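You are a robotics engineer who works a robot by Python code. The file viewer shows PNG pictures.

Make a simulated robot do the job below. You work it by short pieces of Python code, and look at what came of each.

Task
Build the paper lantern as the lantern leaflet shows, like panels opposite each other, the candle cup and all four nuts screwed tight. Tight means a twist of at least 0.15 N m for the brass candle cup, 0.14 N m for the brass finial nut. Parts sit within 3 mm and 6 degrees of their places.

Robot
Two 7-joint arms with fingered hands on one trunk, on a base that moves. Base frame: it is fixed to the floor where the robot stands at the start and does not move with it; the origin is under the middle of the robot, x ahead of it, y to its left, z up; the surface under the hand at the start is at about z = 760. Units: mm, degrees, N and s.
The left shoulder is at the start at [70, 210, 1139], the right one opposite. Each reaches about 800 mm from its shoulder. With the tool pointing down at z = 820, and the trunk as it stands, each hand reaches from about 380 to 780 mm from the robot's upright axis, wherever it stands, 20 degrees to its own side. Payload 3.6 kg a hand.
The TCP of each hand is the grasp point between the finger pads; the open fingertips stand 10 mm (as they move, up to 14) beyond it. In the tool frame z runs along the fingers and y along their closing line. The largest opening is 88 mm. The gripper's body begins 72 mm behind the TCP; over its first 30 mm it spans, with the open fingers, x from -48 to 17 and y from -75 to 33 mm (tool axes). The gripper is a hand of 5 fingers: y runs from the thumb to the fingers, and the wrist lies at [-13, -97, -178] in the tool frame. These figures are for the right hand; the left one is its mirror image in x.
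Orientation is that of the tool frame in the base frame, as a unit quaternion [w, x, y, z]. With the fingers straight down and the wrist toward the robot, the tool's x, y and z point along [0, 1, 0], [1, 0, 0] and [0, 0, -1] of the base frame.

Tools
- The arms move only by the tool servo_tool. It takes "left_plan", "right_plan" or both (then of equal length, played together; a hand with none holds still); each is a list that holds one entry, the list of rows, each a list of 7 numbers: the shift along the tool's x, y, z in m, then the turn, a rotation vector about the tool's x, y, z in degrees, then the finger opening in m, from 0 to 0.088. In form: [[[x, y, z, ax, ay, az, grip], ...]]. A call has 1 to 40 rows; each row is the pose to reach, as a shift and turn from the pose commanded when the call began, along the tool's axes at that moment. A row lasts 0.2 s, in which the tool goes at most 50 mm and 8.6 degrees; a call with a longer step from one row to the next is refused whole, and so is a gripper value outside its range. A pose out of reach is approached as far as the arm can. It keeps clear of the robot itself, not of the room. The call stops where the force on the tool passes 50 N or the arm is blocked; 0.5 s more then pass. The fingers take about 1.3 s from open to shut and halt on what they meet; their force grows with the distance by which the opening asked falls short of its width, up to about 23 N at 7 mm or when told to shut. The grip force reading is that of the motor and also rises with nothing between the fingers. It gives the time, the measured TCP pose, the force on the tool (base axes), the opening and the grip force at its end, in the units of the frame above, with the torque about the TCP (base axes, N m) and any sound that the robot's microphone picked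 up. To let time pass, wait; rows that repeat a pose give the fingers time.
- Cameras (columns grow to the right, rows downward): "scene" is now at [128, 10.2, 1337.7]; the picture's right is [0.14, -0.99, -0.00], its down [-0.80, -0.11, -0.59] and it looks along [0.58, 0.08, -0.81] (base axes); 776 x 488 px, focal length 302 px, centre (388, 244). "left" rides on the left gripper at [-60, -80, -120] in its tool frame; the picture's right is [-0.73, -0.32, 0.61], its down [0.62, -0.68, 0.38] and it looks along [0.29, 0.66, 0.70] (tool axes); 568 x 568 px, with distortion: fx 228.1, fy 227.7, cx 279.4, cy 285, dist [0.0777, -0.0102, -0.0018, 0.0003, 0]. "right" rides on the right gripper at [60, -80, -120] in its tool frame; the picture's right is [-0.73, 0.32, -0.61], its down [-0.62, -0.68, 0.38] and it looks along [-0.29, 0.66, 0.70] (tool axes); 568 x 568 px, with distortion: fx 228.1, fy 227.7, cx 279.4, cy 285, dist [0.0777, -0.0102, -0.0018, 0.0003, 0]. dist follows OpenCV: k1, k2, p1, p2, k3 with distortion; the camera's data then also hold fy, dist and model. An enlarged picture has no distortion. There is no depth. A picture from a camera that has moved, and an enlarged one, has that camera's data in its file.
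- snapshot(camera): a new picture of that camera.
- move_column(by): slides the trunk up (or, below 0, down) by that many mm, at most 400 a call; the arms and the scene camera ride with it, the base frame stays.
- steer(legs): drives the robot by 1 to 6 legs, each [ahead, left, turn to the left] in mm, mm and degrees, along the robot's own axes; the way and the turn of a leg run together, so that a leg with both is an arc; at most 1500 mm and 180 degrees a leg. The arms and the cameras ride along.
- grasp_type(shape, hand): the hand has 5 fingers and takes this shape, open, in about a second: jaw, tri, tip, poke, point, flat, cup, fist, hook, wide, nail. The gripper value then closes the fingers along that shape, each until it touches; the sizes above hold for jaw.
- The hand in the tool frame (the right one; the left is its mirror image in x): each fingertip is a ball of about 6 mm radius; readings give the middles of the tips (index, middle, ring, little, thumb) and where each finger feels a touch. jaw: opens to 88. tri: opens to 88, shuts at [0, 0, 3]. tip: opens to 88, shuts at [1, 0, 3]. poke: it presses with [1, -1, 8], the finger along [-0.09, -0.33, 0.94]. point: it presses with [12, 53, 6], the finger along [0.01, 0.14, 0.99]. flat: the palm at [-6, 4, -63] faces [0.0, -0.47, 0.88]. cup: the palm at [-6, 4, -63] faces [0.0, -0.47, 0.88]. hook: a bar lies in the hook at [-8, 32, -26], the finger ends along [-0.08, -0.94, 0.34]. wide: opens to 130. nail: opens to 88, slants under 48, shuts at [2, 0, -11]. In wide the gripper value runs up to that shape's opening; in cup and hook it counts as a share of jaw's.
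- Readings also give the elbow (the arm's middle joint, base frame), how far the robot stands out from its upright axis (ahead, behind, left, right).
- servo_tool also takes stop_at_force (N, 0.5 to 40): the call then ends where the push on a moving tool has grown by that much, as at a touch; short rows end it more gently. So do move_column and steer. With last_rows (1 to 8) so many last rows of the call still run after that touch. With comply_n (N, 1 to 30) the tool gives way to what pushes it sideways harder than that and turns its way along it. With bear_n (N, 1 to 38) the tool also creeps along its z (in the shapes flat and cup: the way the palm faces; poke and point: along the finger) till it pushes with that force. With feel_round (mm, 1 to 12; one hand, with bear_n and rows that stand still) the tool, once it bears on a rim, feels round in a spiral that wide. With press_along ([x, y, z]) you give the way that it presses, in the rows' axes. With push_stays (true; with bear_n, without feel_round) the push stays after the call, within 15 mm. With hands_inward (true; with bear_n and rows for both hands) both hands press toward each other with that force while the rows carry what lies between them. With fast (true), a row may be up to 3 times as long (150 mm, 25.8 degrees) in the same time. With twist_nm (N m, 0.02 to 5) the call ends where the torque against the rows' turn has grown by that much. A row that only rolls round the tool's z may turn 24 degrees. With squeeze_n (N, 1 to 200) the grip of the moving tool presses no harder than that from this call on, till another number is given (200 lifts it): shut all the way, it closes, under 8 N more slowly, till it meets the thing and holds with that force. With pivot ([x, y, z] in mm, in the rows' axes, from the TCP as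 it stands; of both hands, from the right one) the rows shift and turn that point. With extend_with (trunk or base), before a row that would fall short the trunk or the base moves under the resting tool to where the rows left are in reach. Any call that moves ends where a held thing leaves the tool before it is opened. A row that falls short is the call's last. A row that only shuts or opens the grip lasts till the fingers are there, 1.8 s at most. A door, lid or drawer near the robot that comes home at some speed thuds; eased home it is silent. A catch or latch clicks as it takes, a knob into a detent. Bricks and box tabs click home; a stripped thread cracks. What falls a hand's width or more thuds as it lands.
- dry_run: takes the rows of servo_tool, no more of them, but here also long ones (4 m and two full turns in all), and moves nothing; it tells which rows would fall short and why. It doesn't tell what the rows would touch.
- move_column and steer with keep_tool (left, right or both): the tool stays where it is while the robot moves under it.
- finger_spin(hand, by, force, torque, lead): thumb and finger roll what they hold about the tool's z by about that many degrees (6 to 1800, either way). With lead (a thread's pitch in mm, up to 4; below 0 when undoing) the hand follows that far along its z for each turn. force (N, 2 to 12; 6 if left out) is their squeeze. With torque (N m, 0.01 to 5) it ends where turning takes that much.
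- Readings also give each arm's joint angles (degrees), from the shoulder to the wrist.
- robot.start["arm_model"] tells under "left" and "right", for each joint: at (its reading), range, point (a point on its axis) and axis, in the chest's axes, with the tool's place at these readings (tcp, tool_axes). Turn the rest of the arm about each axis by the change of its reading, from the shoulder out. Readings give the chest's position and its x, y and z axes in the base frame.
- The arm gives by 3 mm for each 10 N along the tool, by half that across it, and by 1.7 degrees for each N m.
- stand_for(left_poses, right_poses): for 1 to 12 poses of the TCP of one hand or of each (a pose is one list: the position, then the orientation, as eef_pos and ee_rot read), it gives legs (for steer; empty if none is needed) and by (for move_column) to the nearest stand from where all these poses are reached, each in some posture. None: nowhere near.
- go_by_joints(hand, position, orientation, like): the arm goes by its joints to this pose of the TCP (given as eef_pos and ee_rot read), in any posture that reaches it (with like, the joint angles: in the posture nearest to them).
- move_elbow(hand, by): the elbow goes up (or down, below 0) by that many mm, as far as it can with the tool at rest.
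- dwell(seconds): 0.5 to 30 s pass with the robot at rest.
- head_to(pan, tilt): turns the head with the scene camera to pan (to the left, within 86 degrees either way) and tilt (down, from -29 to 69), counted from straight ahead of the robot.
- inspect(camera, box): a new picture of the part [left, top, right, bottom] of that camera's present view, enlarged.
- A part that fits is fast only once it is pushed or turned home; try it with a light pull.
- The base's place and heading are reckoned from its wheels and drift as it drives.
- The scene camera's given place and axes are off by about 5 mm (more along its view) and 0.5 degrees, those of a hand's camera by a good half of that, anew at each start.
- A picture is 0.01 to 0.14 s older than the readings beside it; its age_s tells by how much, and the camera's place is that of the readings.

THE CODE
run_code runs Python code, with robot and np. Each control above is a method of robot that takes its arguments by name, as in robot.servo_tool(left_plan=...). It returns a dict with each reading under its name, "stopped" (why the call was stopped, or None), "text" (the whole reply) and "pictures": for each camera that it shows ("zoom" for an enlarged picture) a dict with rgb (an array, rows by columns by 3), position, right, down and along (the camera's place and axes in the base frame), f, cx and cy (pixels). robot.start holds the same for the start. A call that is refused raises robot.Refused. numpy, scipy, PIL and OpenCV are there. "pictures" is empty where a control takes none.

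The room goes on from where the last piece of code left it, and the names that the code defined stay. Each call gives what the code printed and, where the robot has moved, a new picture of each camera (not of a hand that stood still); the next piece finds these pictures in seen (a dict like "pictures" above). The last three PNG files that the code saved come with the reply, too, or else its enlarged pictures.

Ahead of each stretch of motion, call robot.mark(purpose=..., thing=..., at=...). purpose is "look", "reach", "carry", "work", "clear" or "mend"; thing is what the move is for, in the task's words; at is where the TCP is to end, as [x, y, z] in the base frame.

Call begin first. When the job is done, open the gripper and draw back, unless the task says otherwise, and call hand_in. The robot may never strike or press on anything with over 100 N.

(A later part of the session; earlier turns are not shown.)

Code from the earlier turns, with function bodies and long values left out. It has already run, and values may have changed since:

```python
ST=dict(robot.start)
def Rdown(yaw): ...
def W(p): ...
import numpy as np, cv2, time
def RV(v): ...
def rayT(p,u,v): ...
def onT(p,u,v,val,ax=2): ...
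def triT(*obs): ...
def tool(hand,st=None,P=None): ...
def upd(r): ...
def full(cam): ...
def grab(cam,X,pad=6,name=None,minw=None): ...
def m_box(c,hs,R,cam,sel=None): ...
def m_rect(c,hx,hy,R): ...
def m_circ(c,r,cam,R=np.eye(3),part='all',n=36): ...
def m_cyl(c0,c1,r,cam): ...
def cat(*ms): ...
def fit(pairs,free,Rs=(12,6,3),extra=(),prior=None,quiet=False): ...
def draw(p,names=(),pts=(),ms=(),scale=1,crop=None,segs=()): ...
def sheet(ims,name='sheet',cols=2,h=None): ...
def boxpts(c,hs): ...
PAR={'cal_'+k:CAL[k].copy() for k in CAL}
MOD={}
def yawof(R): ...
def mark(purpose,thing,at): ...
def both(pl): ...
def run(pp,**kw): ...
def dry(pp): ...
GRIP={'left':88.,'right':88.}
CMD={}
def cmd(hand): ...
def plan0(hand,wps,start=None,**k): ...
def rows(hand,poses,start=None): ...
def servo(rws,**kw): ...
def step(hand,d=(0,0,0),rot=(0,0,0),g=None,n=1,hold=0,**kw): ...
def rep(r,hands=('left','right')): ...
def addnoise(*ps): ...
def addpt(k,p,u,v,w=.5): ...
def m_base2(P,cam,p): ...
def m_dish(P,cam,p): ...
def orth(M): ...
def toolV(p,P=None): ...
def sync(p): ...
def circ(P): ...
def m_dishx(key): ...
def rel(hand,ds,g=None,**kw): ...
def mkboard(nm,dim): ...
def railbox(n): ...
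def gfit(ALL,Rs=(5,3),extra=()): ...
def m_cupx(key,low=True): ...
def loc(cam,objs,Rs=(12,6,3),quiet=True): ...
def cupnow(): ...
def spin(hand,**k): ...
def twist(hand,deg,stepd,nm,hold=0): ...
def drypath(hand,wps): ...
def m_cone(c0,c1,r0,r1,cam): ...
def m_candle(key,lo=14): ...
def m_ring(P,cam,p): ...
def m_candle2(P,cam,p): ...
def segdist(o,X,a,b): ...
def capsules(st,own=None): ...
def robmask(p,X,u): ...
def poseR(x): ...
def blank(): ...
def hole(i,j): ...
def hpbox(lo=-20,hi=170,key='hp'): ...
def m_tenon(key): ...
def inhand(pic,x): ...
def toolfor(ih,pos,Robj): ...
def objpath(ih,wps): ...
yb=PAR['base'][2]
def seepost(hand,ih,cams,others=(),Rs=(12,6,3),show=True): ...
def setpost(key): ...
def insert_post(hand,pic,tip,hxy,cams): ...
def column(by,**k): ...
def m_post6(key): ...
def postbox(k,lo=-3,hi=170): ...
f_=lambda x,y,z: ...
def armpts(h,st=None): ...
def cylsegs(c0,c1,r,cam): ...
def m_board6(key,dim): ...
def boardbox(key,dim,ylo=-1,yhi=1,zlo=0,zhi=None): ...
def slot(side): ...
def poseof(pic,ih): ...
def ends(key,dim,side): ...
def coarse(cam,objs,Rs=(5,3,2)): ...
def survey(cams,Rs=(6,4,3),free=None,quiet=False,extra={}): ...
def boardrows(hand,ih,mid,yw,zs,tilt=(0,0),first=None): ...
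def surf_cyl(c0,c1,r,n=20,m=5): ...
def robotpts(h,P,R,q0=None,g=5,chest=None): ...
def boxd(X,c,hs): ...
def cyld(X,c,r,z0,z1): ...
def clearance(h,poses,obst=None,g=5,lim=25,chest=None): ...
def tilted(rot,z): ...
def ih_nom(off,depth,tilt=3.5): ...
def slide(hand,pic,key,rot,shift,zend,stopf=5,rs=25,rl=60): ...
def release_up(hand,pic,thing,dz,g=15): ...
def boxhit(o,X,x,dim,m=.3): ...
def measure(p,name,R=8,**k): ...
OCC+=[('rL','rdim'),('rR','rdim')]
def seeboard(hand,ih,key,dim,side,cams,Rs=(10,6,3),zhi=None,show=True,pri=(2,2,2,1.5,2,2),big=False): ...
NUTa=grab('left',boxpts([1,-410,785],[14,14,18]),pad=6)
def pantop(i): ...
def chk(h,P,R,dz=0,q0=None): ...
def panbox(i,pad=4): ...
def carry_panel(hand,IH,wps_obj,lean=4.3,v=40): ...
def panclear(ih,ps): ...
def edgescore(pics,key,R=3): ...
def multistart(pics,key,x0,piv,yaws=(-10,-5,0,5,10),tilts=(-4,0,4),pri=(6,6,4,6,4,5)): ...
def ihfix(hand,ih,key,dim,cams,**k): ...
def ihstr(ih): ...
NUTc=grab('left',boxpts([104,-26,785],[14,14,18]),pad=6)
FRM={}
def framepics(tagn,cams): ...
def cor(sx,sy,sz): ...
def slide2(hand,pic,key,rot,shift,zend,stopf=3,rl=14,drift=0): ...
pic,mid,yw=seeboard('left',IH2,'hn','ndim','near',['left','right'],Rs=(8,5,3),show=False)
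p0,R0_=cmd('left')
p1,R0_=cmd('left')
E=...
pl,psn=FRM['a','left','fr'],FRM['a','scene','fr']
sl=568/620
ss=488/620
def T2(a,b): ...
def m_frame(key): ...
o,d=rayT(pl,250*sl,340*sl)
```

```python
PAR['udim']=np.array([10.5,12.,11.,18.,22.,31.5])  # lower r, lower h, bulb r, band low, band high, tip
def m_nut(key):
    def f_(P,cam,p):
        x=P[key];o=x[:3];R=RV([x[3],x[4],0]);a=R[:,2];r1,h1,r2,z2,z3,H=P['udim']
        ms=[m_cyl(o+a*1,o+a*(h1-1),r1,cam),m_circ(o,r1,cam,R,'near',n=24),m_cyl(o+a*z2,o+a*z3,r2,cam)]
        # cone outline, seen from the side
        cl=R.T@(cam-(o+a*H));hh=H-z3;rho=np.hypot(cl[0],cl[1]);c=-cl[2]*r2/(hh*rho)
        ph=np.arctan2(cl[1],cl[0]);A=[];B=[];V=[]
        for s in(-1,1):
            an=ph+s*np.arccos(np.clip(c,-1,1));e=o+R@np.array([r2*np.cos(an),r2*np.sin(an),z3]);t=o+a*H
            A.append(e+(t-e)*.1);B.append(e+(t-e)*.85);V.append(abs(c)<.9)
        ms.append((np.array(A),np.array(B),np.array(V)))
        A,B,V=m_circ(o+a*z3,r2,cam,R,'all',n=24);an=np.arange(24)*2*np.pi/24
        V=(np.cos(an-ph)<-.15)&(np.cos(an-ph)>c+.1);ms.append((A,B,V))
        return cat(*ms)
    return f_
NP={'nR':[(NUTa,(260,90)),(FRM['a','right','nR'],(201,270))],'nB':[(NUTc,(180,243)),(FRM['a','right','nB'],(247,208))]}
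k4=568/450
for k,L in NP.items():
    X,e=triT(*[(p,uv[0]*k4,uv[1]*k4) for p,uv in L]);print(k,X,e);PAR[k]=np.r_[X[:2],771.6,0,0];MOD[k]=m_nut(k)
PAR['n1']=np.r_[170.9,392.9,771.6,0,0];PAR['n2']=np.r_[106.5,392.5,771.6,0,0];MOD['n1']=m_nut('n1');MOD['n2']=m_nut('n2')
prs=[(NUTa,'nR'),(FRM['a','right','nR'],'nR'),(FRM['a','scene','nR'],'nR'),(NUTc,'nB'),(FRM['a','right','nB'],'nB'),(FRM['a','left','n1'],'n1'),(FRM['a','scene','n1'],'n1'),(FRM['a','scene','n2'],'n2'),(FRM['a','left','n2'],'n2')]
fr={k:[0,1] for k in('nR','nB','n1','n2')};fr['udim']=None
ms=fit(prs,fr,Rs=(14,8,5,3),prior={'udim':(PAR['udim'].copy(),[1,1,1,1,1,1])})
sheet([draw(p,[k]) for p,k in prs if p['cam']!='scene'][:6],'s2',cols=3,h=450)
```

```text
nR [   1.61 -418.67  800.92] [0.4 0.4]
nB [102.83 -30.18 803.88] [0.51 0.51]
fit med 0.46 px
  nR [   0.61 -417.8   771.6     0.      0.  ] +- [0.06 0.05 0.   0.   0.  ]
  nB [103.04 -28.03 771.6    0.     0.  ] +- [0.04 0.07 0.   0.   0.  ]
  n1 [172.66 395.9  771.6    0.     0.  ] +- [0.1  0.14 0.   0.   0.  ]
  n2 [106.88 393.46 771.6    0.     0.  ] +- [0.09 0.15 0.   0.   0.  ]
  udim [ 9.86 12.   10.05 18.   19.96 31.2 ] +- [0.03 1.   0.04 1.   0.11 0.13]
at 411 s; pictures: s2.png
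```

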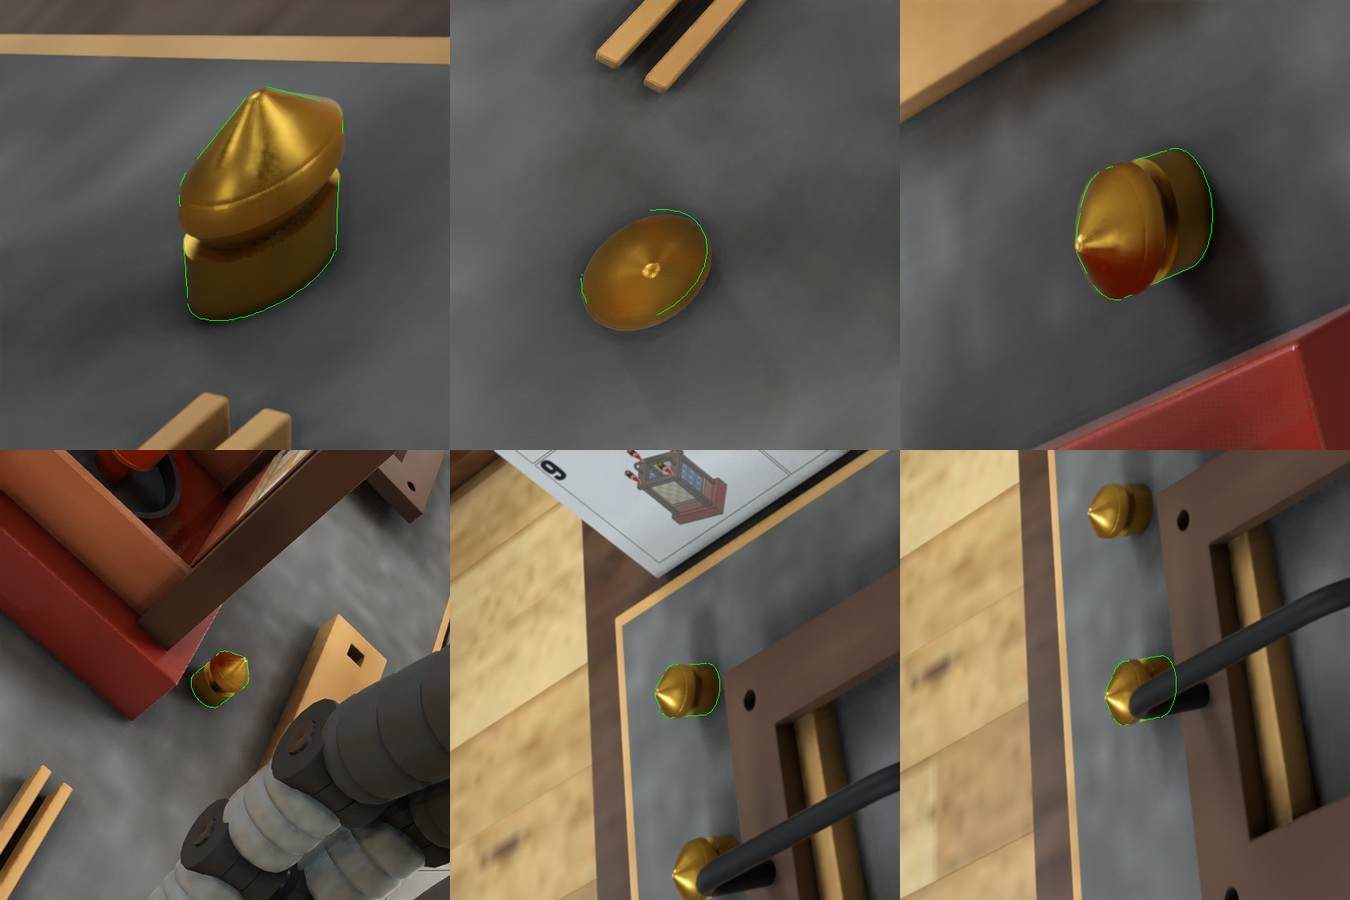

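```python
def barc(key='frame'):
    x=PAR[key];return x[:3]+poseR(x)[:,2]*(PAR['fdim'][1]+PAR['fdim'][6])
b=barc();tp,Rp=pantop(3);pL,RL=cmd('left');CMD['right']=tool('right')
pp=both({'left':([(pL+[0,0,36],None,20),([0,140,1010],3,26),([b[0]-5,b[1]-10,930],0,30),(b+[0,0,22],0,30)],dict(v=45,rnd=25)),
         'right':([([tp[0]-3,tp[1]+2,965],12,22),(tp+[0,0,17],0,22)],dict(v=45,w=8,rnd=15))})
clearance('left',[(p,R) for p,R,g in pp['left']],g=22);print([np.round(p).tolist() for p,R,g in pp['left']],[(np.round(p).tolist(),round(yawof(R))) for p,R,g in pp['right']]);rr=dry(pp)
```

```text
ik [  91.   34. -143.   82.   29.  -21.  101.] 0.0 {}
[[-55.0, -2.0, 984.0], [-50.0, 12.0, 1005.0], [-38.0, 42.0, 1010.0], [-24.0, 78.0, 1010.0], [-10.0, 113.0, 1009.0], [5.0, 146.0, 1003.0], [23.0, 175.0, 989.0], [42.0, 204.0, 972.0], [61.0, 232.0, 955.0], [78.0, 259.0, 936.0], [89.0, 275.0, 908.0], [92.0, 282.0, 875.0], [93.0, 284.0, 863.0]] [([53.0, -344.0, 996.0], 87), ([55.0, -345.0, 993.0], 80), ([56.0, -346.0, 990.0], 72), ([57.0, -347.0, 986.0], 65), ([59.0, -348.0, 983.0], 57), ([60.0, -348.0, 980.0], 49), ([62.0, -349.0, 977.0], 41), ([63.0, -350.0, 974.0], 33), ([65.0, -351.0, 970.0], 25), ([66.0, -352.0, 967.0], 18), ([68.0, -353.0, 952.0], 10), ([69.0, -354.0, 917.0], 3), ([70.0, -354.0, 903.0], 0)]
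dry: every row is in reach
left fingertips at the last pose, as now bent (base frame): [[465.0, 291.0, 857.0], [460.0, 306.0, 857.0], [436.0, 312.0, 908.0], [432.0, 321.0, 913.0], [433.0, 288.0, 858.0]]
right fingertips at the last pose, as now bent (base frame): [[651.0, -301.0, 901.0], [656.0, -316.0, 901.0], [640.0, -336.0, 950.0], [643.0, -345.0, 956.0], [622.0, -320.0, 901.0]]
at 411 s; pictures: scene
```

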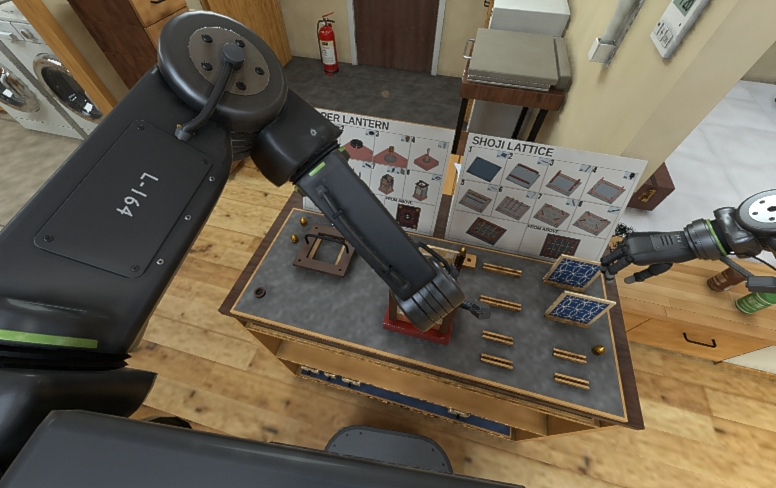

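```python
mark('reach','blue panel',tp)
r=run(pp)
Fr=full('right');L=loc('right',['pan3','pan2'],Rs=(14,8,4))
prs=[(L['pan3'],'pan3'),(L['pan2'],'pan2')]
NUTd=grab('right',boxpts(PAR['nR'][:3]+[0,0,15],[16,16,20]),pad=6)
pic=L['pan3'];print(toolV(pic)[0],cmd('right')[0])
sheet([draw(L[k],[k]) for k in L],'s1',h=500)
```

```text
t 414.5 stopped: None
  > left joints allow a turn about the tool's z of: [20.0, -110.0]
  > right joints allow a turn about the tool's z of: [50.0, -20.0]
  left T [ 93.72 282.33 861.  ] yaw -0.5 z [-0.003, 0.0, -1.0] F [-0.31  0.32  0.5 ] M [ 0.04 -0.01  0.01] w 28.2 gf 0.0 q [79.6, 41.6, -122.0, 82.4, 37.0, -28.4, 76.3] chest z 1287.6
  right T [  72.07 -353.4   903.6 ] yaw -0.2 z [-0.003, 0.0, -1.0] F [ 0.57 -0.2   0.4 ] M [ 0.01  0.01 -0.01] w 20.0 gf 0.1 q [44.7, 76.0, -75.7, 103.2, 35.8, -38.7, 61.0] chest z 1287.6
   read-cmd [ 0.31 -1.42 -1.78  0.03  0.16 -0.47]
   read-cmd [ 2.13  0.95  0.37  0.03  0.16 -0.15]
loc right [ 1.6   0.24  2.63  0.06  0.03 -0.09] +- [0.2  0.16 0.15 0.04 0.05 0.04] med 0.15 inl 0.93
[  72.68 -356.96  902.77] [  69.94 -354.35  903.23]
at 415 s; pictures: scene, right, left, s1.png
```

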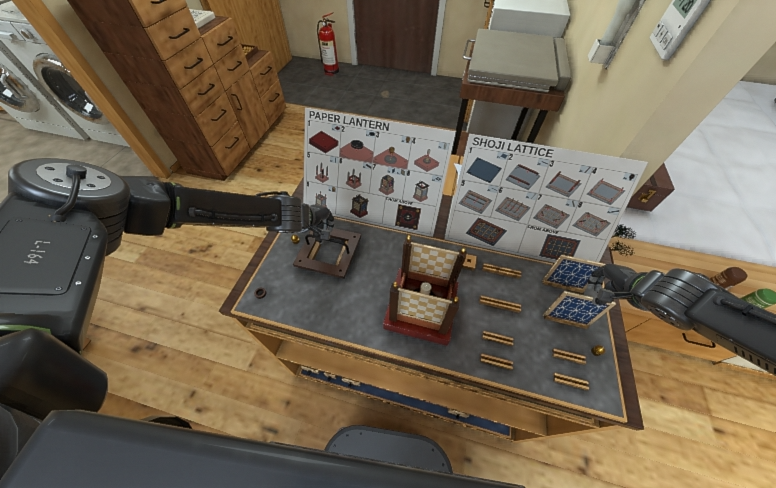

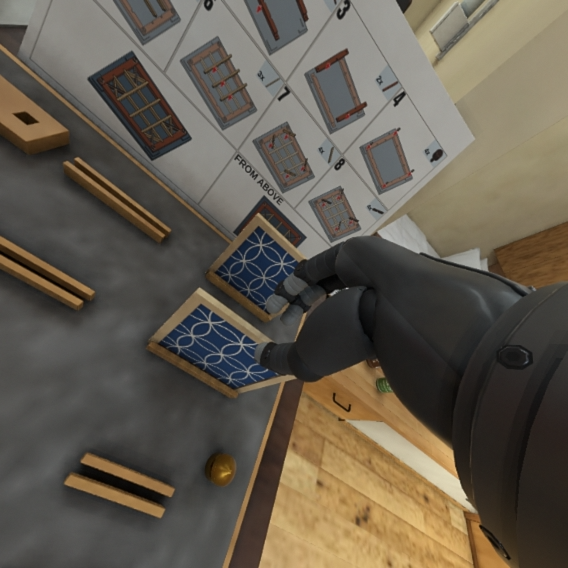

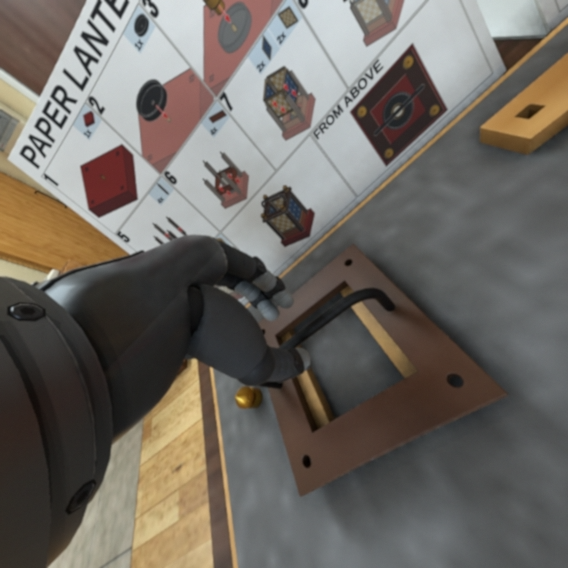

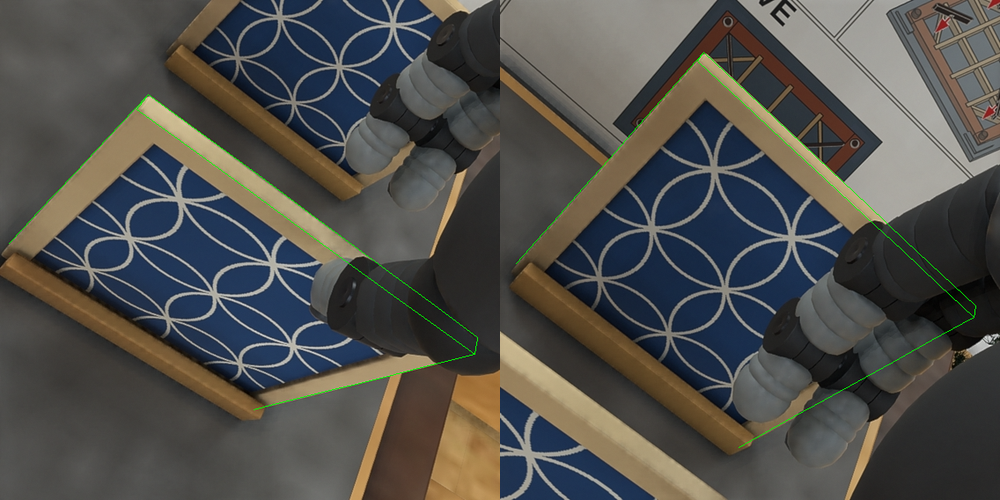

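```python
x=PAR['pan3'];tp,Rp=pantop(3);o,d=rayT(pic,154*568/500,143*568/500);n_=Rp[:,0];X=o+d*((tp-2.4*n_-o)@n_)/(d@n_);print('inner corner',Rp.T@(X-tp))
sync(pic)
g=np.array([tp[0]-.1,tp[1],885.2]);Rg=Rdown(.3)
r=run({'right':[(g+[0,0,9],Rg,22),(g+[0,0,2],Rg,22),(g,Rg,22),(g,Rg,22),(g,Rg,0),(g,Rg,0),(g,Rg,0)]},squeeze_n=200)
print(ST['right_fingertips'])
PAR['hn']=np.r_[x[:2],771.6,x[2],0,x[3]]
L=loc('right',['pan2'],Rs=(14,8,4));H_=grab('right',boardbox('hn','ndim'),pad=8)
fit([(H_,'hn')],['hn'],Rs=(12,6,3),prior={'hn':(PAR['hn'].copy(),[1,1,.5,1.5,.5,1.5])});print(ihstr(inhand(H_,PAR['hn'])))
sheet([draw(H_,['hn']),draw(grab('right',boxpts(tp,[10,22,14]),pad=6))],'s1',h=500)
```

```text
inner corner [-2.4  44.67 -6.96]
visual-cmd [ 2.74 -2.62 -0.46] [-0.08  0.19 -0.05]
t 417.4 stopped: None
  > left_mean force: [0.02, -0.01, -0.09]
  > right_mean force: [0.16, -0.1, 0.12]
  > right_touch: [[11.9, 2.4, 2.9], [-6.6, 3.0, 2.7], -, -, [0.7, -1.6, 3.0]]
  > right joints allow a turn about the tool's z of: [50.0, -20.0]
  right T [  67.84 -351.58  886.5 ] yaw 0.3 z [0.003, 0.002, -1.0] F [ 0.41 -1.53 -0.1 ] M [-0.01 -0.01 -0.05] w 0.1 gf 23.3 q [42.4, 74.7, -75.9, 102.2, 31.9, -37.0, 63.9] chest z 1287.6
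   read-cmd [-2.01  2.77  1.3   0.13 -0.19 -0.04]
[[12.9, 5.3, 2.7], [-6.9, 6.1, 3.0], [-21.7, -5.8, -51.1], [-29.8, -5.7, -55.3], [1.2, -5.9, 3.1]]
loc right [ 0.73 -0.12  0.3   0.01  0.03  0.01] +- [0.28 0.32 0.43 0.07 0.07 0.07] med 0.30 inl 0.94
fit med 0.13 px
  hn [  59.96 -352.68  771.08    0.41    0.49    4.06] +- [0.14 0.15 0.41 0.15 0.11 0.1 ]
pos [  0.6   -8.78 115.12] yaw 0.21 tilt [0.49 4.32]
at 417 s; pictures: scene, right, s1.png
```

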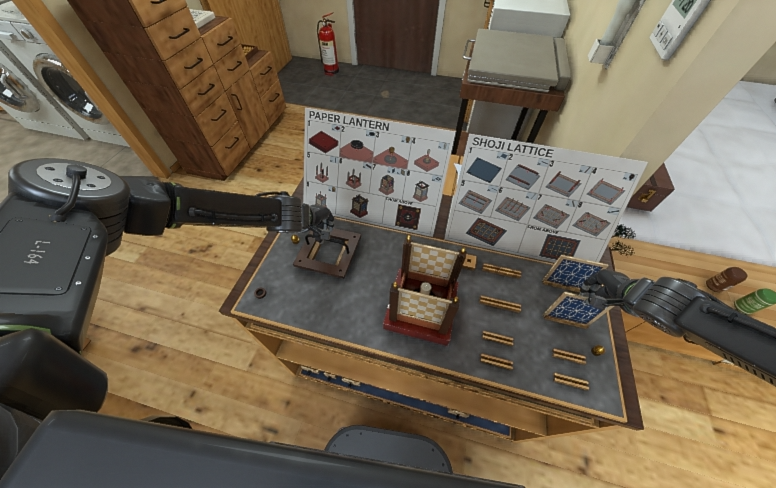

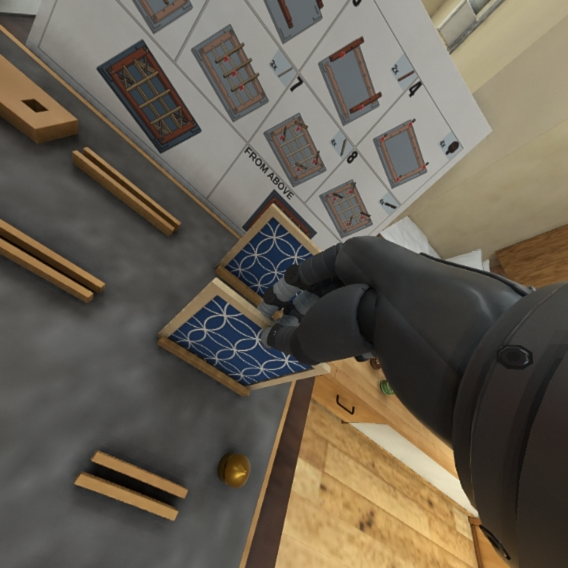

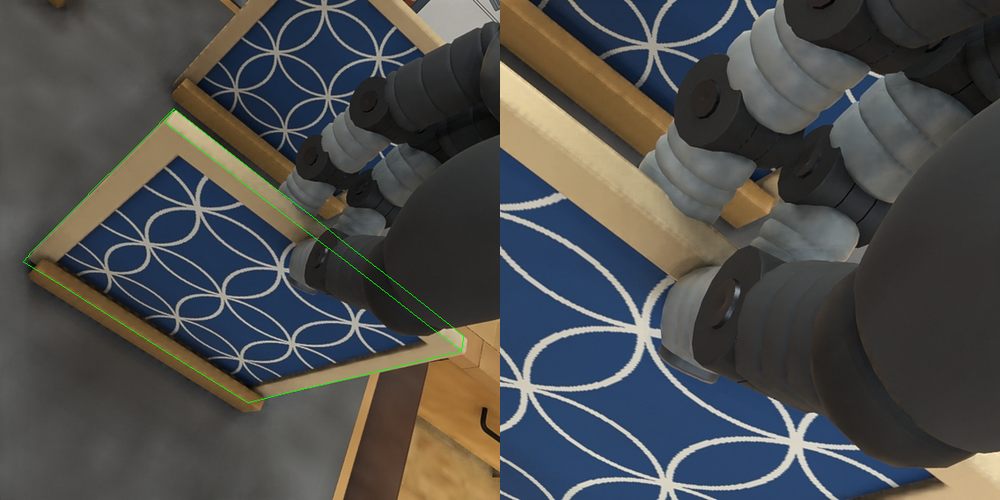

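```python
IH=inhand(H_,PAR['hn']);IH=(IH[0],IH[1]);m_=slot('left')
CMD['right']=toolV(H_)
ps=carry_panel('right',IH,[110,([45,-260,985],35),([5,-110,996],80),([m_[0],m_[1]-15,997],90+yb),(np.r_[m_[:2],988],90+yb)],lean=4.2)
print([(np.round(p,0).tolist(),round(yawof(R))) for p,R,g in ps]);panclear(IH,ps);rr=dry({'right':ps})
```

```text
[([68.0, -353.0, 889.0], 0), ([69.0, -353.0, 895.0], 0), ([70.0, -353.0, 906.0], 0), ([70.0, -353.0, 919.0], 0), ([70.0, -353.0, 956.0], 0), ([70.0, -352.0, 994.0], 0), ([68.0, -345.0, 1024.0], 2), ([64.0, -330.0, 1041.0], 9), ([59.0, -312.0, 1056.0], 15), ([54.0, -295.0, 1070.0], 22), ([50.0, -278.0, 1085.0], 28), ([45.0, -260.0, 1097.0], 35), ([39.0, -239.0, 1102.0], 41), ([34.0, -218.0, 1104.0], 47), ([28.0, -196.0, 1105.0], 54), ([22.0, -175.0, 1107.0], 60), ([16.0, -153.0, 1108.0], 67), ([11.0, -132.0, 1110.0], 73), ([6.0, -106.0, 1111.0], 80), ([3.0, -71.0, 1112.0], 83), ([2.0, -32.0, 1112.0], 85), ([0.0, 8.0, 1112.0], 88), ([-1.0, 43.0, 1107.0], 90), ([-1.0, 55.0, 1103.0], 90)]
panel clear {'candle': 101, 'NL': 10, 'FL': 10, 'NR': 19, 'FR': 17}
dry: every row is in reach
right fingertips at the last pose, as now bent (base frame): [[420.0, 50.0, 1101.0], [437.0, 57.0, 1101.0], [455.0, 47.0, 1154.0], [464.0, 49.0, 1159.0], [434.0, 43.0, 1100.0]]
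at 417 s; pictures: scene
```

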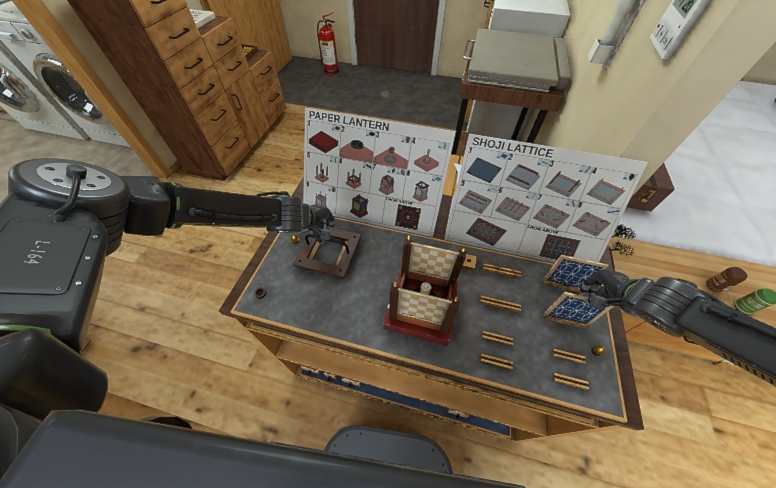

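```python
mark('carry','blue panel',np.r_[m_[:2],957])
r=run({'right':ps[:2]});print(ST['right_fingertips'])
L=loc('right',['pan2'],Rs=(14,8,4));PAR['hn']=poseof(L['pan2'],IH);H_=grab('right',boardbox('hn','ndim'),pad=12)
P,R=toolV(H_);multistart([H_],'hn',PAR['hn'].copy(),P+R@[0,0,3],yaws=(-4,0,4),tilts=(-2,0,2));print(ihstr(inhand(H_,PAR['hn'])))
sheet([draw(H_,['hn'])],'s1',h=560)
```

```text
t 418.5 stopped: None
  > right_touch: [[0.1, 4.8, 2.2], [-6.6, 4.8, 2.9], -, -, [0.2, -2.2, 3.1]]
  > right joints allow a turn about the tool's z of: [50.0, -20.0]
  right T [  67.99 -351.74  894.1 ] yaw 0.5 z [0.003, 0.002, -1.0] F [0.17 0.47 0.4 ] M [ 0.03 -0.    0.07] w 0.8 gf 22.9 q [43.1, 75.6, -75.6, 103.2, 33.4, -37.5, 62.6] chest z 1287.6
   read-cmd [-0.89  1.54 -1.11  0.12  0.07  0.3 ]
[[1.1, 5.9, 1.4], [-7.6, 5.9, 3.5], [-21.0, -4.7, -55.1], [-30.9, -4.4, -58.4], [-0.7, -4.9, 2.3]]
loc right [ 0.41 -0.06  0.03 -0.    0.02  0.01] +- [0.29 0.31 0.41 0.07 0.07 0.07] med 0.37 inl 0.95
  105 [  59.71 -353.37  782.99    0.3     1.06    2.87]
  101 [  59.98 -353.4   782.27    0.      1.08    2.9 ]
  100 [  64.72 -353.72  772.79    0.62    1.31    3.98]
  93 [  53.64 -352.47  775.57    0.95    1.82    8.94]
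pos [  0.24  -7.88 112.25] yaw -0.30 tilt [0.98 3.1 ]
at 418 s; pictures: scene, right, s1.png
```

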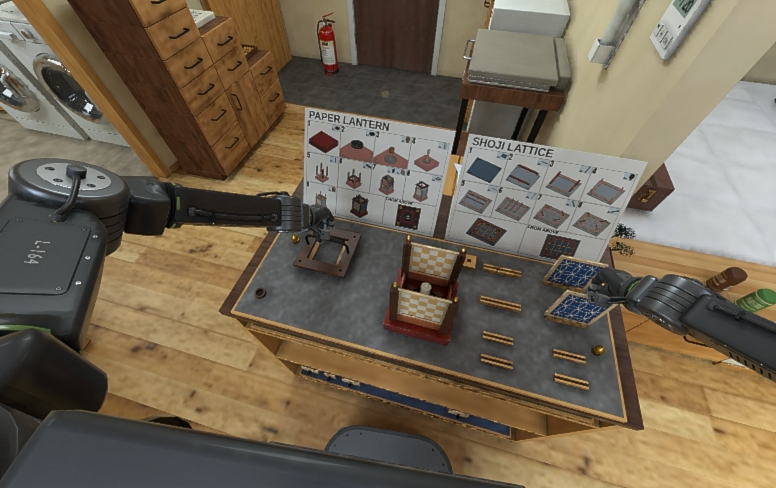

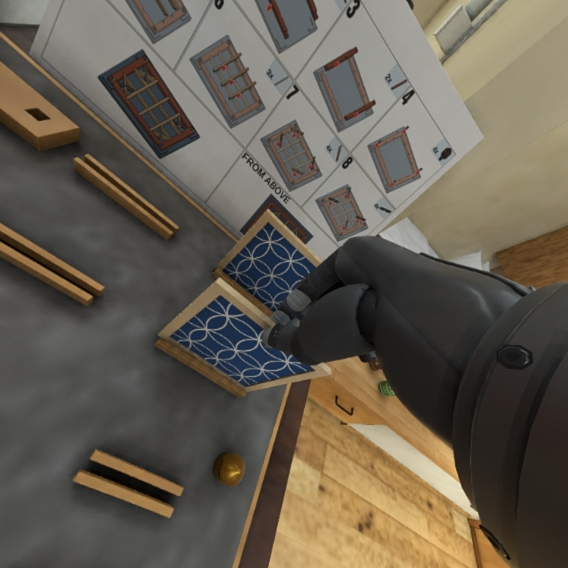

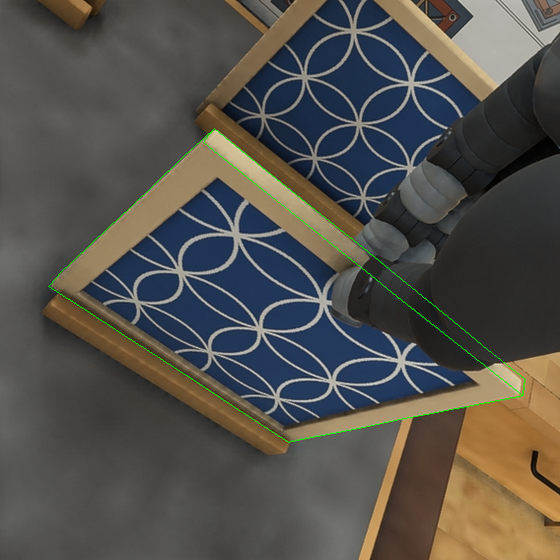

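```python
print(r['text'])
Ls=loc('scene',['base','pan2','NR','FR'],Rs=(10,6,3));S_=grab('scene',boardbox('hn','ndim'),pad=6)
P,R=toolV(H_);multistart([H_,S_],'hn',PAR['hn'].copy(),P+R@[0,0,3],yaws=(-2,0,2),tilts=(0,));print(ihstr(inhand(H_,PAR['hn'])),P)
sheet([draw(H_,['hn']),draw(S_,['hn']),draw(grab('right',boxpts(P,[10,22,18]),pad=10))],'s1',cols=3,h=520)
```

```text
time_s: 418.5
left_eef_pos: [448.5, 294.5, 861.1]
left_ee_rot: [-0.001, 0.58, 0.814, -0.001]
left_wrist_force: [0.5, 0.5, 0.8]
left_moment: [0.01, 0.03, 0.02]
left_width: 28.2
left_gripper_force: 0.0
left_shape: tri
left_fingertips: [[-8.3, 21.1, 4.0], [7.0, 21.0, 3.7], [22.0, -5.9, -47.3], [30.9, -7.6, -51.8], [0.1, -21.4, 1.9]]
left_joint angles: [79.6, 41.6, -122.0, 82.5, 37.0, -28.5, 76.4]
left_elbow: [128.9, 315.0, 1229.0]
right_eef_pos: [636.1, -311.6, 894.1]
right_ee_rot: [0.0, 0.573, 0.819, 0.002]
right_wrist_force: [0.0, 0.5, 0.4]
right_moment: [0.03, 0.01, 0.07]
right_width: 0.8
right_gripper_force: 22.9
right_shape: tri
right_fingertips: [[1.1, 5.9, 1.4], [-7.6, 5.9, 3.5], [-21.0, -4.7, -55.1], [-30.9, -4.4, -58.4], [-0.7, -4.9, 2.3]]
right_touch: [[0.1, 4.8, 2.2], [-6.6, 4.8, 2.9], -, -, [0.2, -2.2, 3.1]]
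right_joint angles: [43.1, 75.6, -75.6, 103.2, 33.4, -37.5, 62.6]
right_elbow: [386.6, -556.2, 1215.8]
right joints allow a turn about the tool's z of: [50.0, -20.0]
trunk travel left (down, up): [-820.0, 120.0]
robot x, y, heading: [31.4, -176.6, 26.9]
stands out: [638.0, 267.0, 472.0, 566.0]
chest position: [33.3, -176.6, 1287.6]
chest axes: [[0.8927, 0.4506, -0.0027], [-0.4506, 0.8927, 0.0006], [0.0027, 0.0006, 1.0]]
head pan, tilt: [7.8, 53.9]
loc scene [-0.98 -0.75  0.01  0.04  0.02 -0.05] +- [0.31 0.42 0.35 0.03 0.03 0.02] med 0.33 inl 0.80
  146 [  62.65 -353.9   779.99   -0.19    0.84    2.43]
  140 [  62.66 -353.87  780.25   -0.19    0.84    2.33]
  140 [  62.66 -353.88  780.26   -0.19    0.84    2.33]
pos [ -0.34  -4.96 115.27] yaw -0.80 tilt [0.76 2.66] [  67.12 -353.73  895.27]
at 418 s; pictures: s1.png
```

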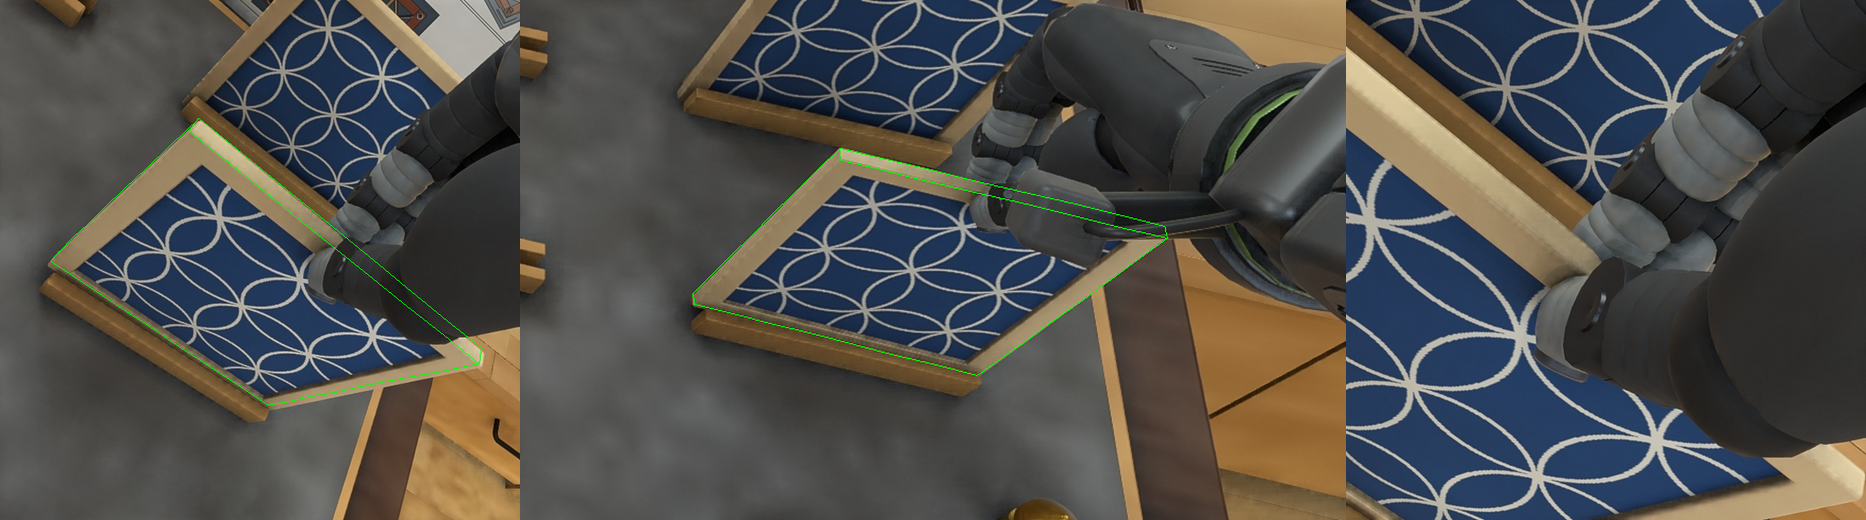

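```python
mark('mend','blue panel',[69,-353.5,884.3])
sync(H_);p0,R0_=cmd('right');d=np.array([np.sin(np.radians(4)),0,np.cos(np.radians(4))])
r=run({'right':[(p0-d*3.5,R0_,0),(p0-d*6.5,R0_,0),(p0-d*8.3,R0_,0)]},stop_at_force=3)
p1,R1=cmd('right');p2=np.array([p1[0]+1.5,p1[1],884.2])
r=run({'right':[(p1,R1,13),(p2,R1,13),(p2,R1,13),(p2,R1,0),(p2,R1,0),(p2,R1,0)]},squeeze_n=200);print(ST['right_fingertips'])
L=loc('right',['pan2'],Rs=(14,8,4));Ls=loc('scene',['base','pan2','NR','FR'],Rs=(10,6,3))
x=PAR['pan3'];PAR['hn']=np.r_[x[:2],771.6,x[2],0,x[3]]
H_=grab('right',boardbox('hn','ndim'),pad=8);S_=grab('scene',boardbox('hn','ndim'),pad=6)
fit([(H_,'hn'),(S_,'hn')],['hn'],Rs=(12,6,3),prior={'hn':(PAR['hn'].copy(),[1,1,.5,1.5,.5,1.5])});print(ihstr(inhand(H_,PAR['hn'])),toolV(H_)[0])
sheet([draw(H_,['hn']),draw(S_,['hn']),draw(grab('right',boxpts(p2,[10,22,18]),pad=10))],'s1',cols=3,h=520)
```

```text
visual-cmd [-1.76 -0.45  0.06] [0.09 0.02 0.41]
t 419.6 stopped: stopped in row 3 (right hand): the force on the tool changed by as much as was asked; the commanded pose now lies on the row's line, as far along as the tool got
  > right_touch: [[6.9, 3.4, 2.5], [-6.9, 2.8, 2.6], -, -, [-1.0, -2.1, 1.5]]
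  > right joints allow a turn about the tool's z of: [50.0, -20.0]
  > stopped in row 3 (right hand): the force on the tool changed by as much as was asked; the commanded pose now lies on the row's line, as far along as the tool got
  right T [  66.38 -351.8   891.9 ] yaw 0.4 z [0.003, 0.002, -1.0] F [ 0.07 -1.3   0.  ] M [-0.03 -0.01 -0.02] w 0.1 gf 23.8 q [42.6, 75.4, -75.5, 102.9, 32.8, -37.3, 63.1] chest z 1287.6
t 423.0 stopped: None
  > left_mean force: [0.03, -0.09, 0.22]
  > right_mean force: [0.08, -0.05, 0.35]
  > right_touch: [[5.4, 0.8, 3.0], [-7.4, 2.2, 3.5], -, -, [-0.3, -2.5, 3.5]]
  > right joints allow a turn about the tool's z of: [50.0, -20.0]
  right T [  68.33 -351.97  884.3 ] yaw 0.4 z [0.003, -0.0, -1.0] F [0.14 0.69 0.8 ] M [-0.03  0.    0.05] w 0.1 gf 23.4 q [42.0, 74.6, -75.6, 101.7, 32.0, -36.6, 63.5] chest z 1287.6
   read-cmd [ 0.46 -0.16  0.1  -0.16  0.03 -0.  ]
[[5.4, 5.6, 3.2], [-6.8, 4.6, 3.6], [-21.2, -6.0, -50.8], [-31.1, -6.3, -57.0], [-0.2, -6.4, 3.2]]
loc right [-0.26  0.51 -0.57 -0.06  0.   -0.04] +- [0.29 0.31 0.32 0.07 0.07 0.07] med 0.24 inl 0.92
loc scene [-0.98 -0.61 -0.21  0.02  0.01 -0.09] +- [0.31 0.45 0.34 0.04 0.03 0.02] med 0.41 inl 0.89
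fit med 0.36 px
  hn [  62.41 -351.52  772.46    0.08   -0.16    2.53] +- [0.12 0.17 0.27 0.11 0.11 0.08]
pos [  2.39  -4.76 114.09] yaw -0.28 tilt [-0.26  2.7 ] [  66.85 -354.12  886.56]
at 423 s; pictures: scene, right, s1.png
```

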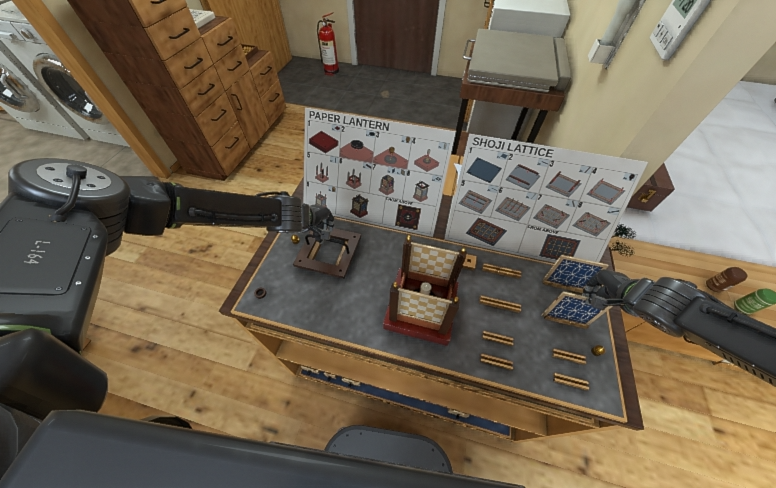

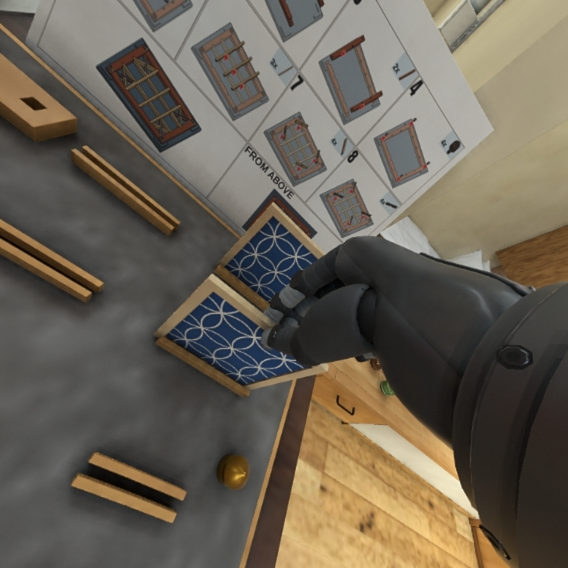

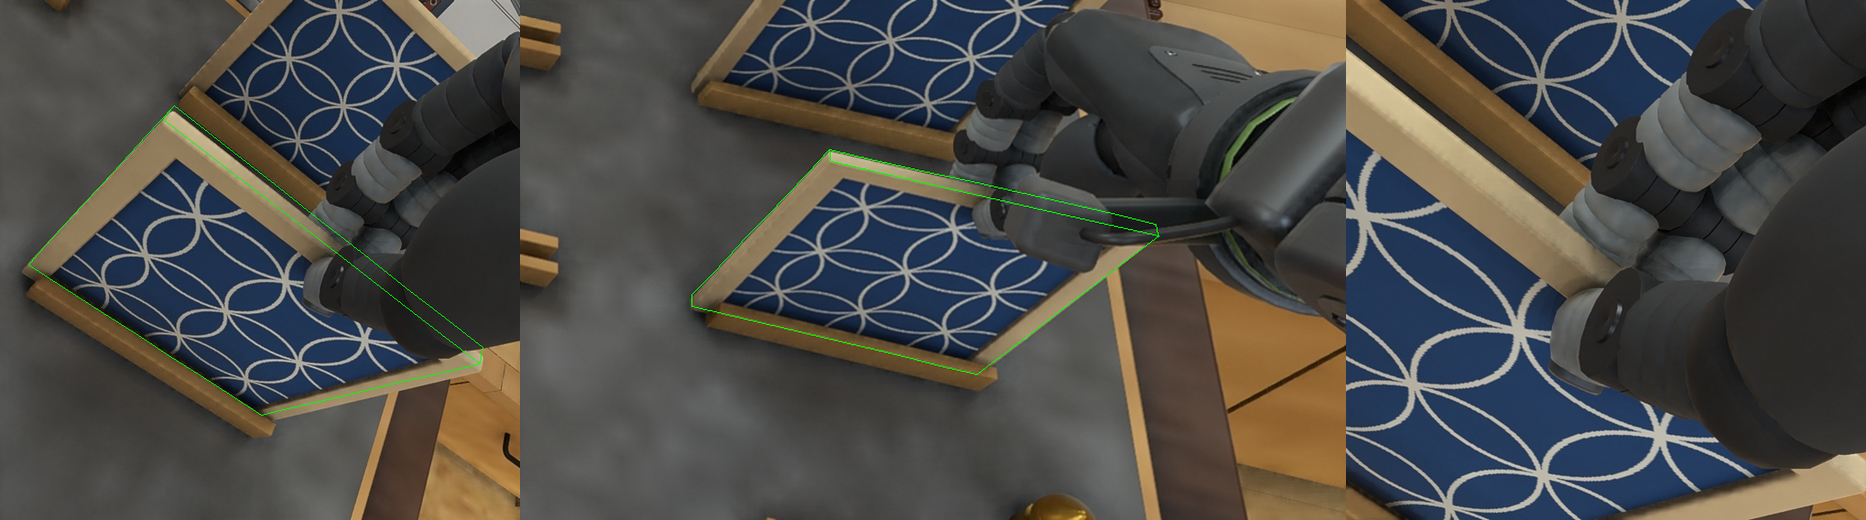

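```python
def touchline(r,h): return [l for l in r['text'].split('\n') if l.startswith(h+'_touch')]
for k in range(2):
    r=upd(robot.dwell(seconds=.5));print(ST['right_fingertips'][:2],ST['right_fingertips'][4],touchline(r,'right'),ST['right_wrist_force'],ST['right_moment'])
L=loc('right',['pan2'],Rs=(14,8,4));Ls=loc('scene',['base','pan2','NR','FR'],Rs=(10,6,3))
H_=grab('right',boardbox('hn','ndim'),pad=8);S_=grab('scene',boardbox('hn','ndim'),pad=6)
nk=addnoise(H_,S_)
PAR['hn']=np.r_[61.5,-351.5,771.6,0,0,3.]
prs=[(H_,'hn'),(S_,'hn'),(L['pan2'],'pan2')]+[(p,k) for k,p in Ls.items()]
fr={k:None for k in nk};fr['hn']=None;pr={k:(np.zeros(6),[2,2,2,.15,.15,.15]) for k in nk};pr['hn']=(PAR['hn'].copy(),[1,3,1,1.5,.5,1.5])
fit(prs,fr,Rs=(14,10,6,3),prior=pr);print(ihstr(inhand(H_,PAR['hn'])),toolV(H_)[0],tool('right')[0])
sheet([draw(H_,['hn','pan2']),draw(S_,['hn','pan2'])],'s1',cols=3,h=520)
```

```text
[[7.0, 5.2, 3.6], [-6.8, 4.6, 3.6]] [-0.1, -7.5, 1.9] ['right_touch: [[6.8, 2.0, 2.6], [-6.4, 1.8, 3.7], -, -, [-0.4, -2.6, 2.7]]'] [-0.3, 0.1, -0.1] [-0.03, -0.03, 0.01]
[[10.7, 4.3, 2.9], [-6.6, 4.5, 3.5]] [-0.1, -7.5, 1.9] ['right_touch: [[11.7, 1.2, 3.2], [-6.5, 1.3, 3.5], -, -, [0.7, -3.4, 3.0]]'] [-0.1, -0.4, 0.2] [0.01, 0.0, -0.06]
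loc right [-0.33  0.32  0.19 -0.04 -0.   -0.05] +- [0.29 0.32 0.41 0.07 0.07 0.07] med 0.19 inl 0.92
loc scene [-0.93 -0.62  0.18  0.06  0.03 -0.02] +- [0.31 0.41 0.34 0.03 0.03 0.02] med 0.23 inl 0.81
fit med 0.21 px
  n_right_113 [ 0.87 -0.53  0.01 -0.26 -0.27 -0.29] +- [0.38 0.36 0.25 0.09 0.09 0.08]
  n_scene_113 [-1.76 -0.23  1.05  0.07  0.11 -0.05] +- [0.39 0.62 0.42 0.05 0.03 0.02]
  hn [  62.76 -351.26  771.73    0.23   -0.13    1.73] +- [0.26 0.24 0.46 0.12 0.12 0.11]
pos [  3.02  -4.38 115.21] yaw -0.15 tilt [-0.2  1.5] [  67.62 -354.42  886.92] [  68.27 -352.16  884.5 ]
at 424 s; pictures: scene, s1.png
```

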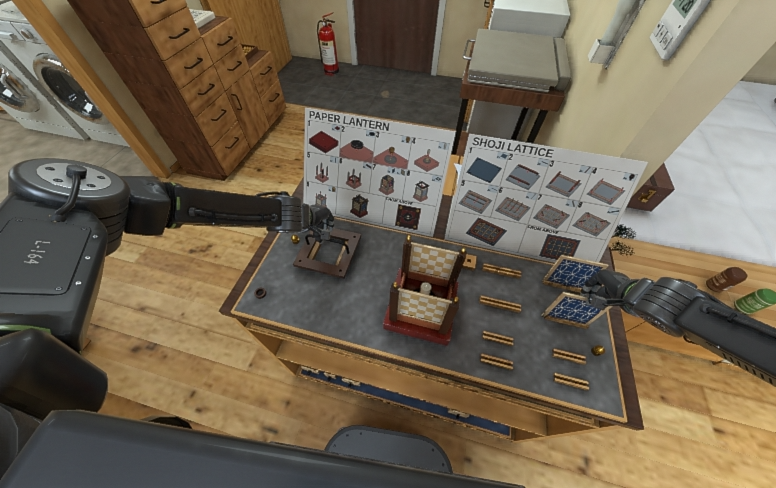

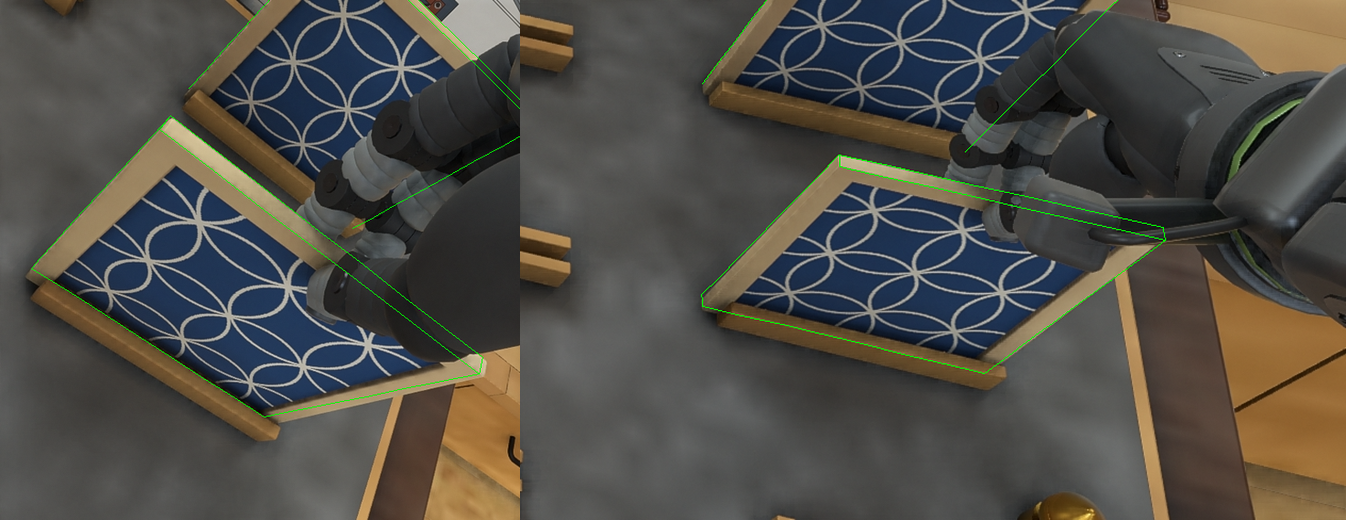

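```python
p1,R1=cmd('right');p2=p1+[1.2,1.8,-2.0]
r=run({'right':[(p1,R1,13),(p2,R1,13),(p2,R1,13),(p2,R1,0),(p2,R1,0),(p2,R1,0)]},squeeze_n=10);print(ST['right_fingertips'])
for k in range(2):
    r=upd(robot.dwell(seconds=.5));print(ST['right_fingertips'][:2],ST['right_fingertips'][4],touchline(r,'right'),ST['right_wrist_force'],ST['right_moment'])
def pickfit(i,others):
    L=loc('right',others,Rs=(14,8,4)) if others else {};Ls=loc('scene',['base','NR','FR']+others,Rs=(10,6,3));k='pan%d'%i
    H_=grab('right',panbox(i),pad=8);S_=grab('scene',panbox(i),pad=6);nk=addnoise(H_,S_)
    prs=[(H_,k),(S_,k)]+[(p,q) for q,p in L.items()]+[(p,q) for q,p in Ls.items()]
    fr={q:None for q in nk};fr[k]=None;pr={q:(np.zeros(6),[2,2,2,.12,.12,.12]) for q in nk};pr[k]=(PAR[k].copy(),[1,3,1.5,1.5])
    fit(prs,fr,Rs=(14,10,6,3),prior=pr);x=PAR[k];PAR['hn']=np.r_[x[:2],771.6,x[2],0,x[3]];ih=inhand(H_,PAR['hn'])
    print(ihstr(ih),'top',ih[0]+ih[1][:,2]*115,toolV(H_)[0],tool('right')[0])
    sheet([draw(H_,[k]),draw(S_,[k]),draw(grab('right',boxpts(tool('right')[0],[10,22,18]),pad=10))],'s1',cols=3,h=500)
    return H_,ih
PAR['pan3']=np.array([61.8,-351.3,.2,3.])
H_,IH=pickfit(3,['pan2'])
```

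```text
t 427.4 stopped: None
  > left_mean force: [-0.13, 0.04, -0.25]
  > right_mean force: [0.09, -0.04, -0.02]
  > right_touch: [[6.4, 1.7, 1.6], [-6.2, 1.9, 2.0], -, -, [0.3, -2.8, 2.5]]
  > right joints allow a turn about the tool's z of: [50.0, -20.0]
  right T [  69.97 -350.64  883.3 ] yaw 0.5 z [0.003, -0.0, -1.0] F [-0.45  1.12  0.5 ] M [-0.05  0.02  0.  ] w 2.9 gf 10.2 q [42.0, 74.0, -75.5, 101.3, 31.7, -36.7, 63.6] chest z 1287.6
   read-cmd [ 0.9  -0.64  1.1  -0.16  0.03  0.09]
[[7.6, 6.5, 3.2], [-7.4, 5.9, 3.3], [-20.7, -6.1, -50.5], [-30.2, -7.7, -56.0], [0.3, -7.2, 1.8]]
[[7.6, 6.5, 3.2], [-7.4, 5.9, 3.3]] [0.3, -7.2, 1.8] ['right_touch: [[7.0, 2.1, 1.4], [-7.3, 1.9, 2.8], -, -, [0.1, -3.7, 2.1]]'] [-0.7, 0.4, -0.2] [0.0, 0.01, -0.02]
[[7.6, 6.5, 3.2], [-7.1, 6.4, 2.8]] [-1.4, -7.2, 2.5] ['right_touch: [[6.3, 1.8, 1.5], [-7.2, 2.2, 1.9], -, -, [-1.6, -2.4, 2.2]]'] [-0.5, 0.3, -0.2] [-0.01, 0.02, 0.01]
loc right [-0.26 -0.24 -0.15  0.01 -0.02 -0.02] +- [0.28 0.31 0.33 0.07 0.07 0.07] med 0.31 inl 0.93
loc scene [-0.97 -0.62  0.13  0.06  0.03 -0.03] +- [0.32 0.41 0.34 0.03 0.03 0.02] med 0.26 inl 0.83
fit med 0.24 px
  n_right_116 [-0.58 -0.25  1.62  0.15  0.07 -0.17] +- [0.34 0.29 0.25 0.07 0.08 0.07]
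  n_scene_116 [-2.11 -1.15  1.08  0.    0.13 -0.06] +- [0.4  0.57 0.42 0.05 0.03 0.02]
  pan3 [  62.38 -351.07   -0.08    3.73] +- [0.31 0.15 0.12 0.18]
pos [  1.4   -9.18 110.52] yaw -0.61 tilt [0.03 4.05] top [ 1.33 -1.06 -4.19] [  70.95 -352.39  882.17] [  69.97 -350.64  883.3 ]
at 428 s; pictures: scene, s1.png
```

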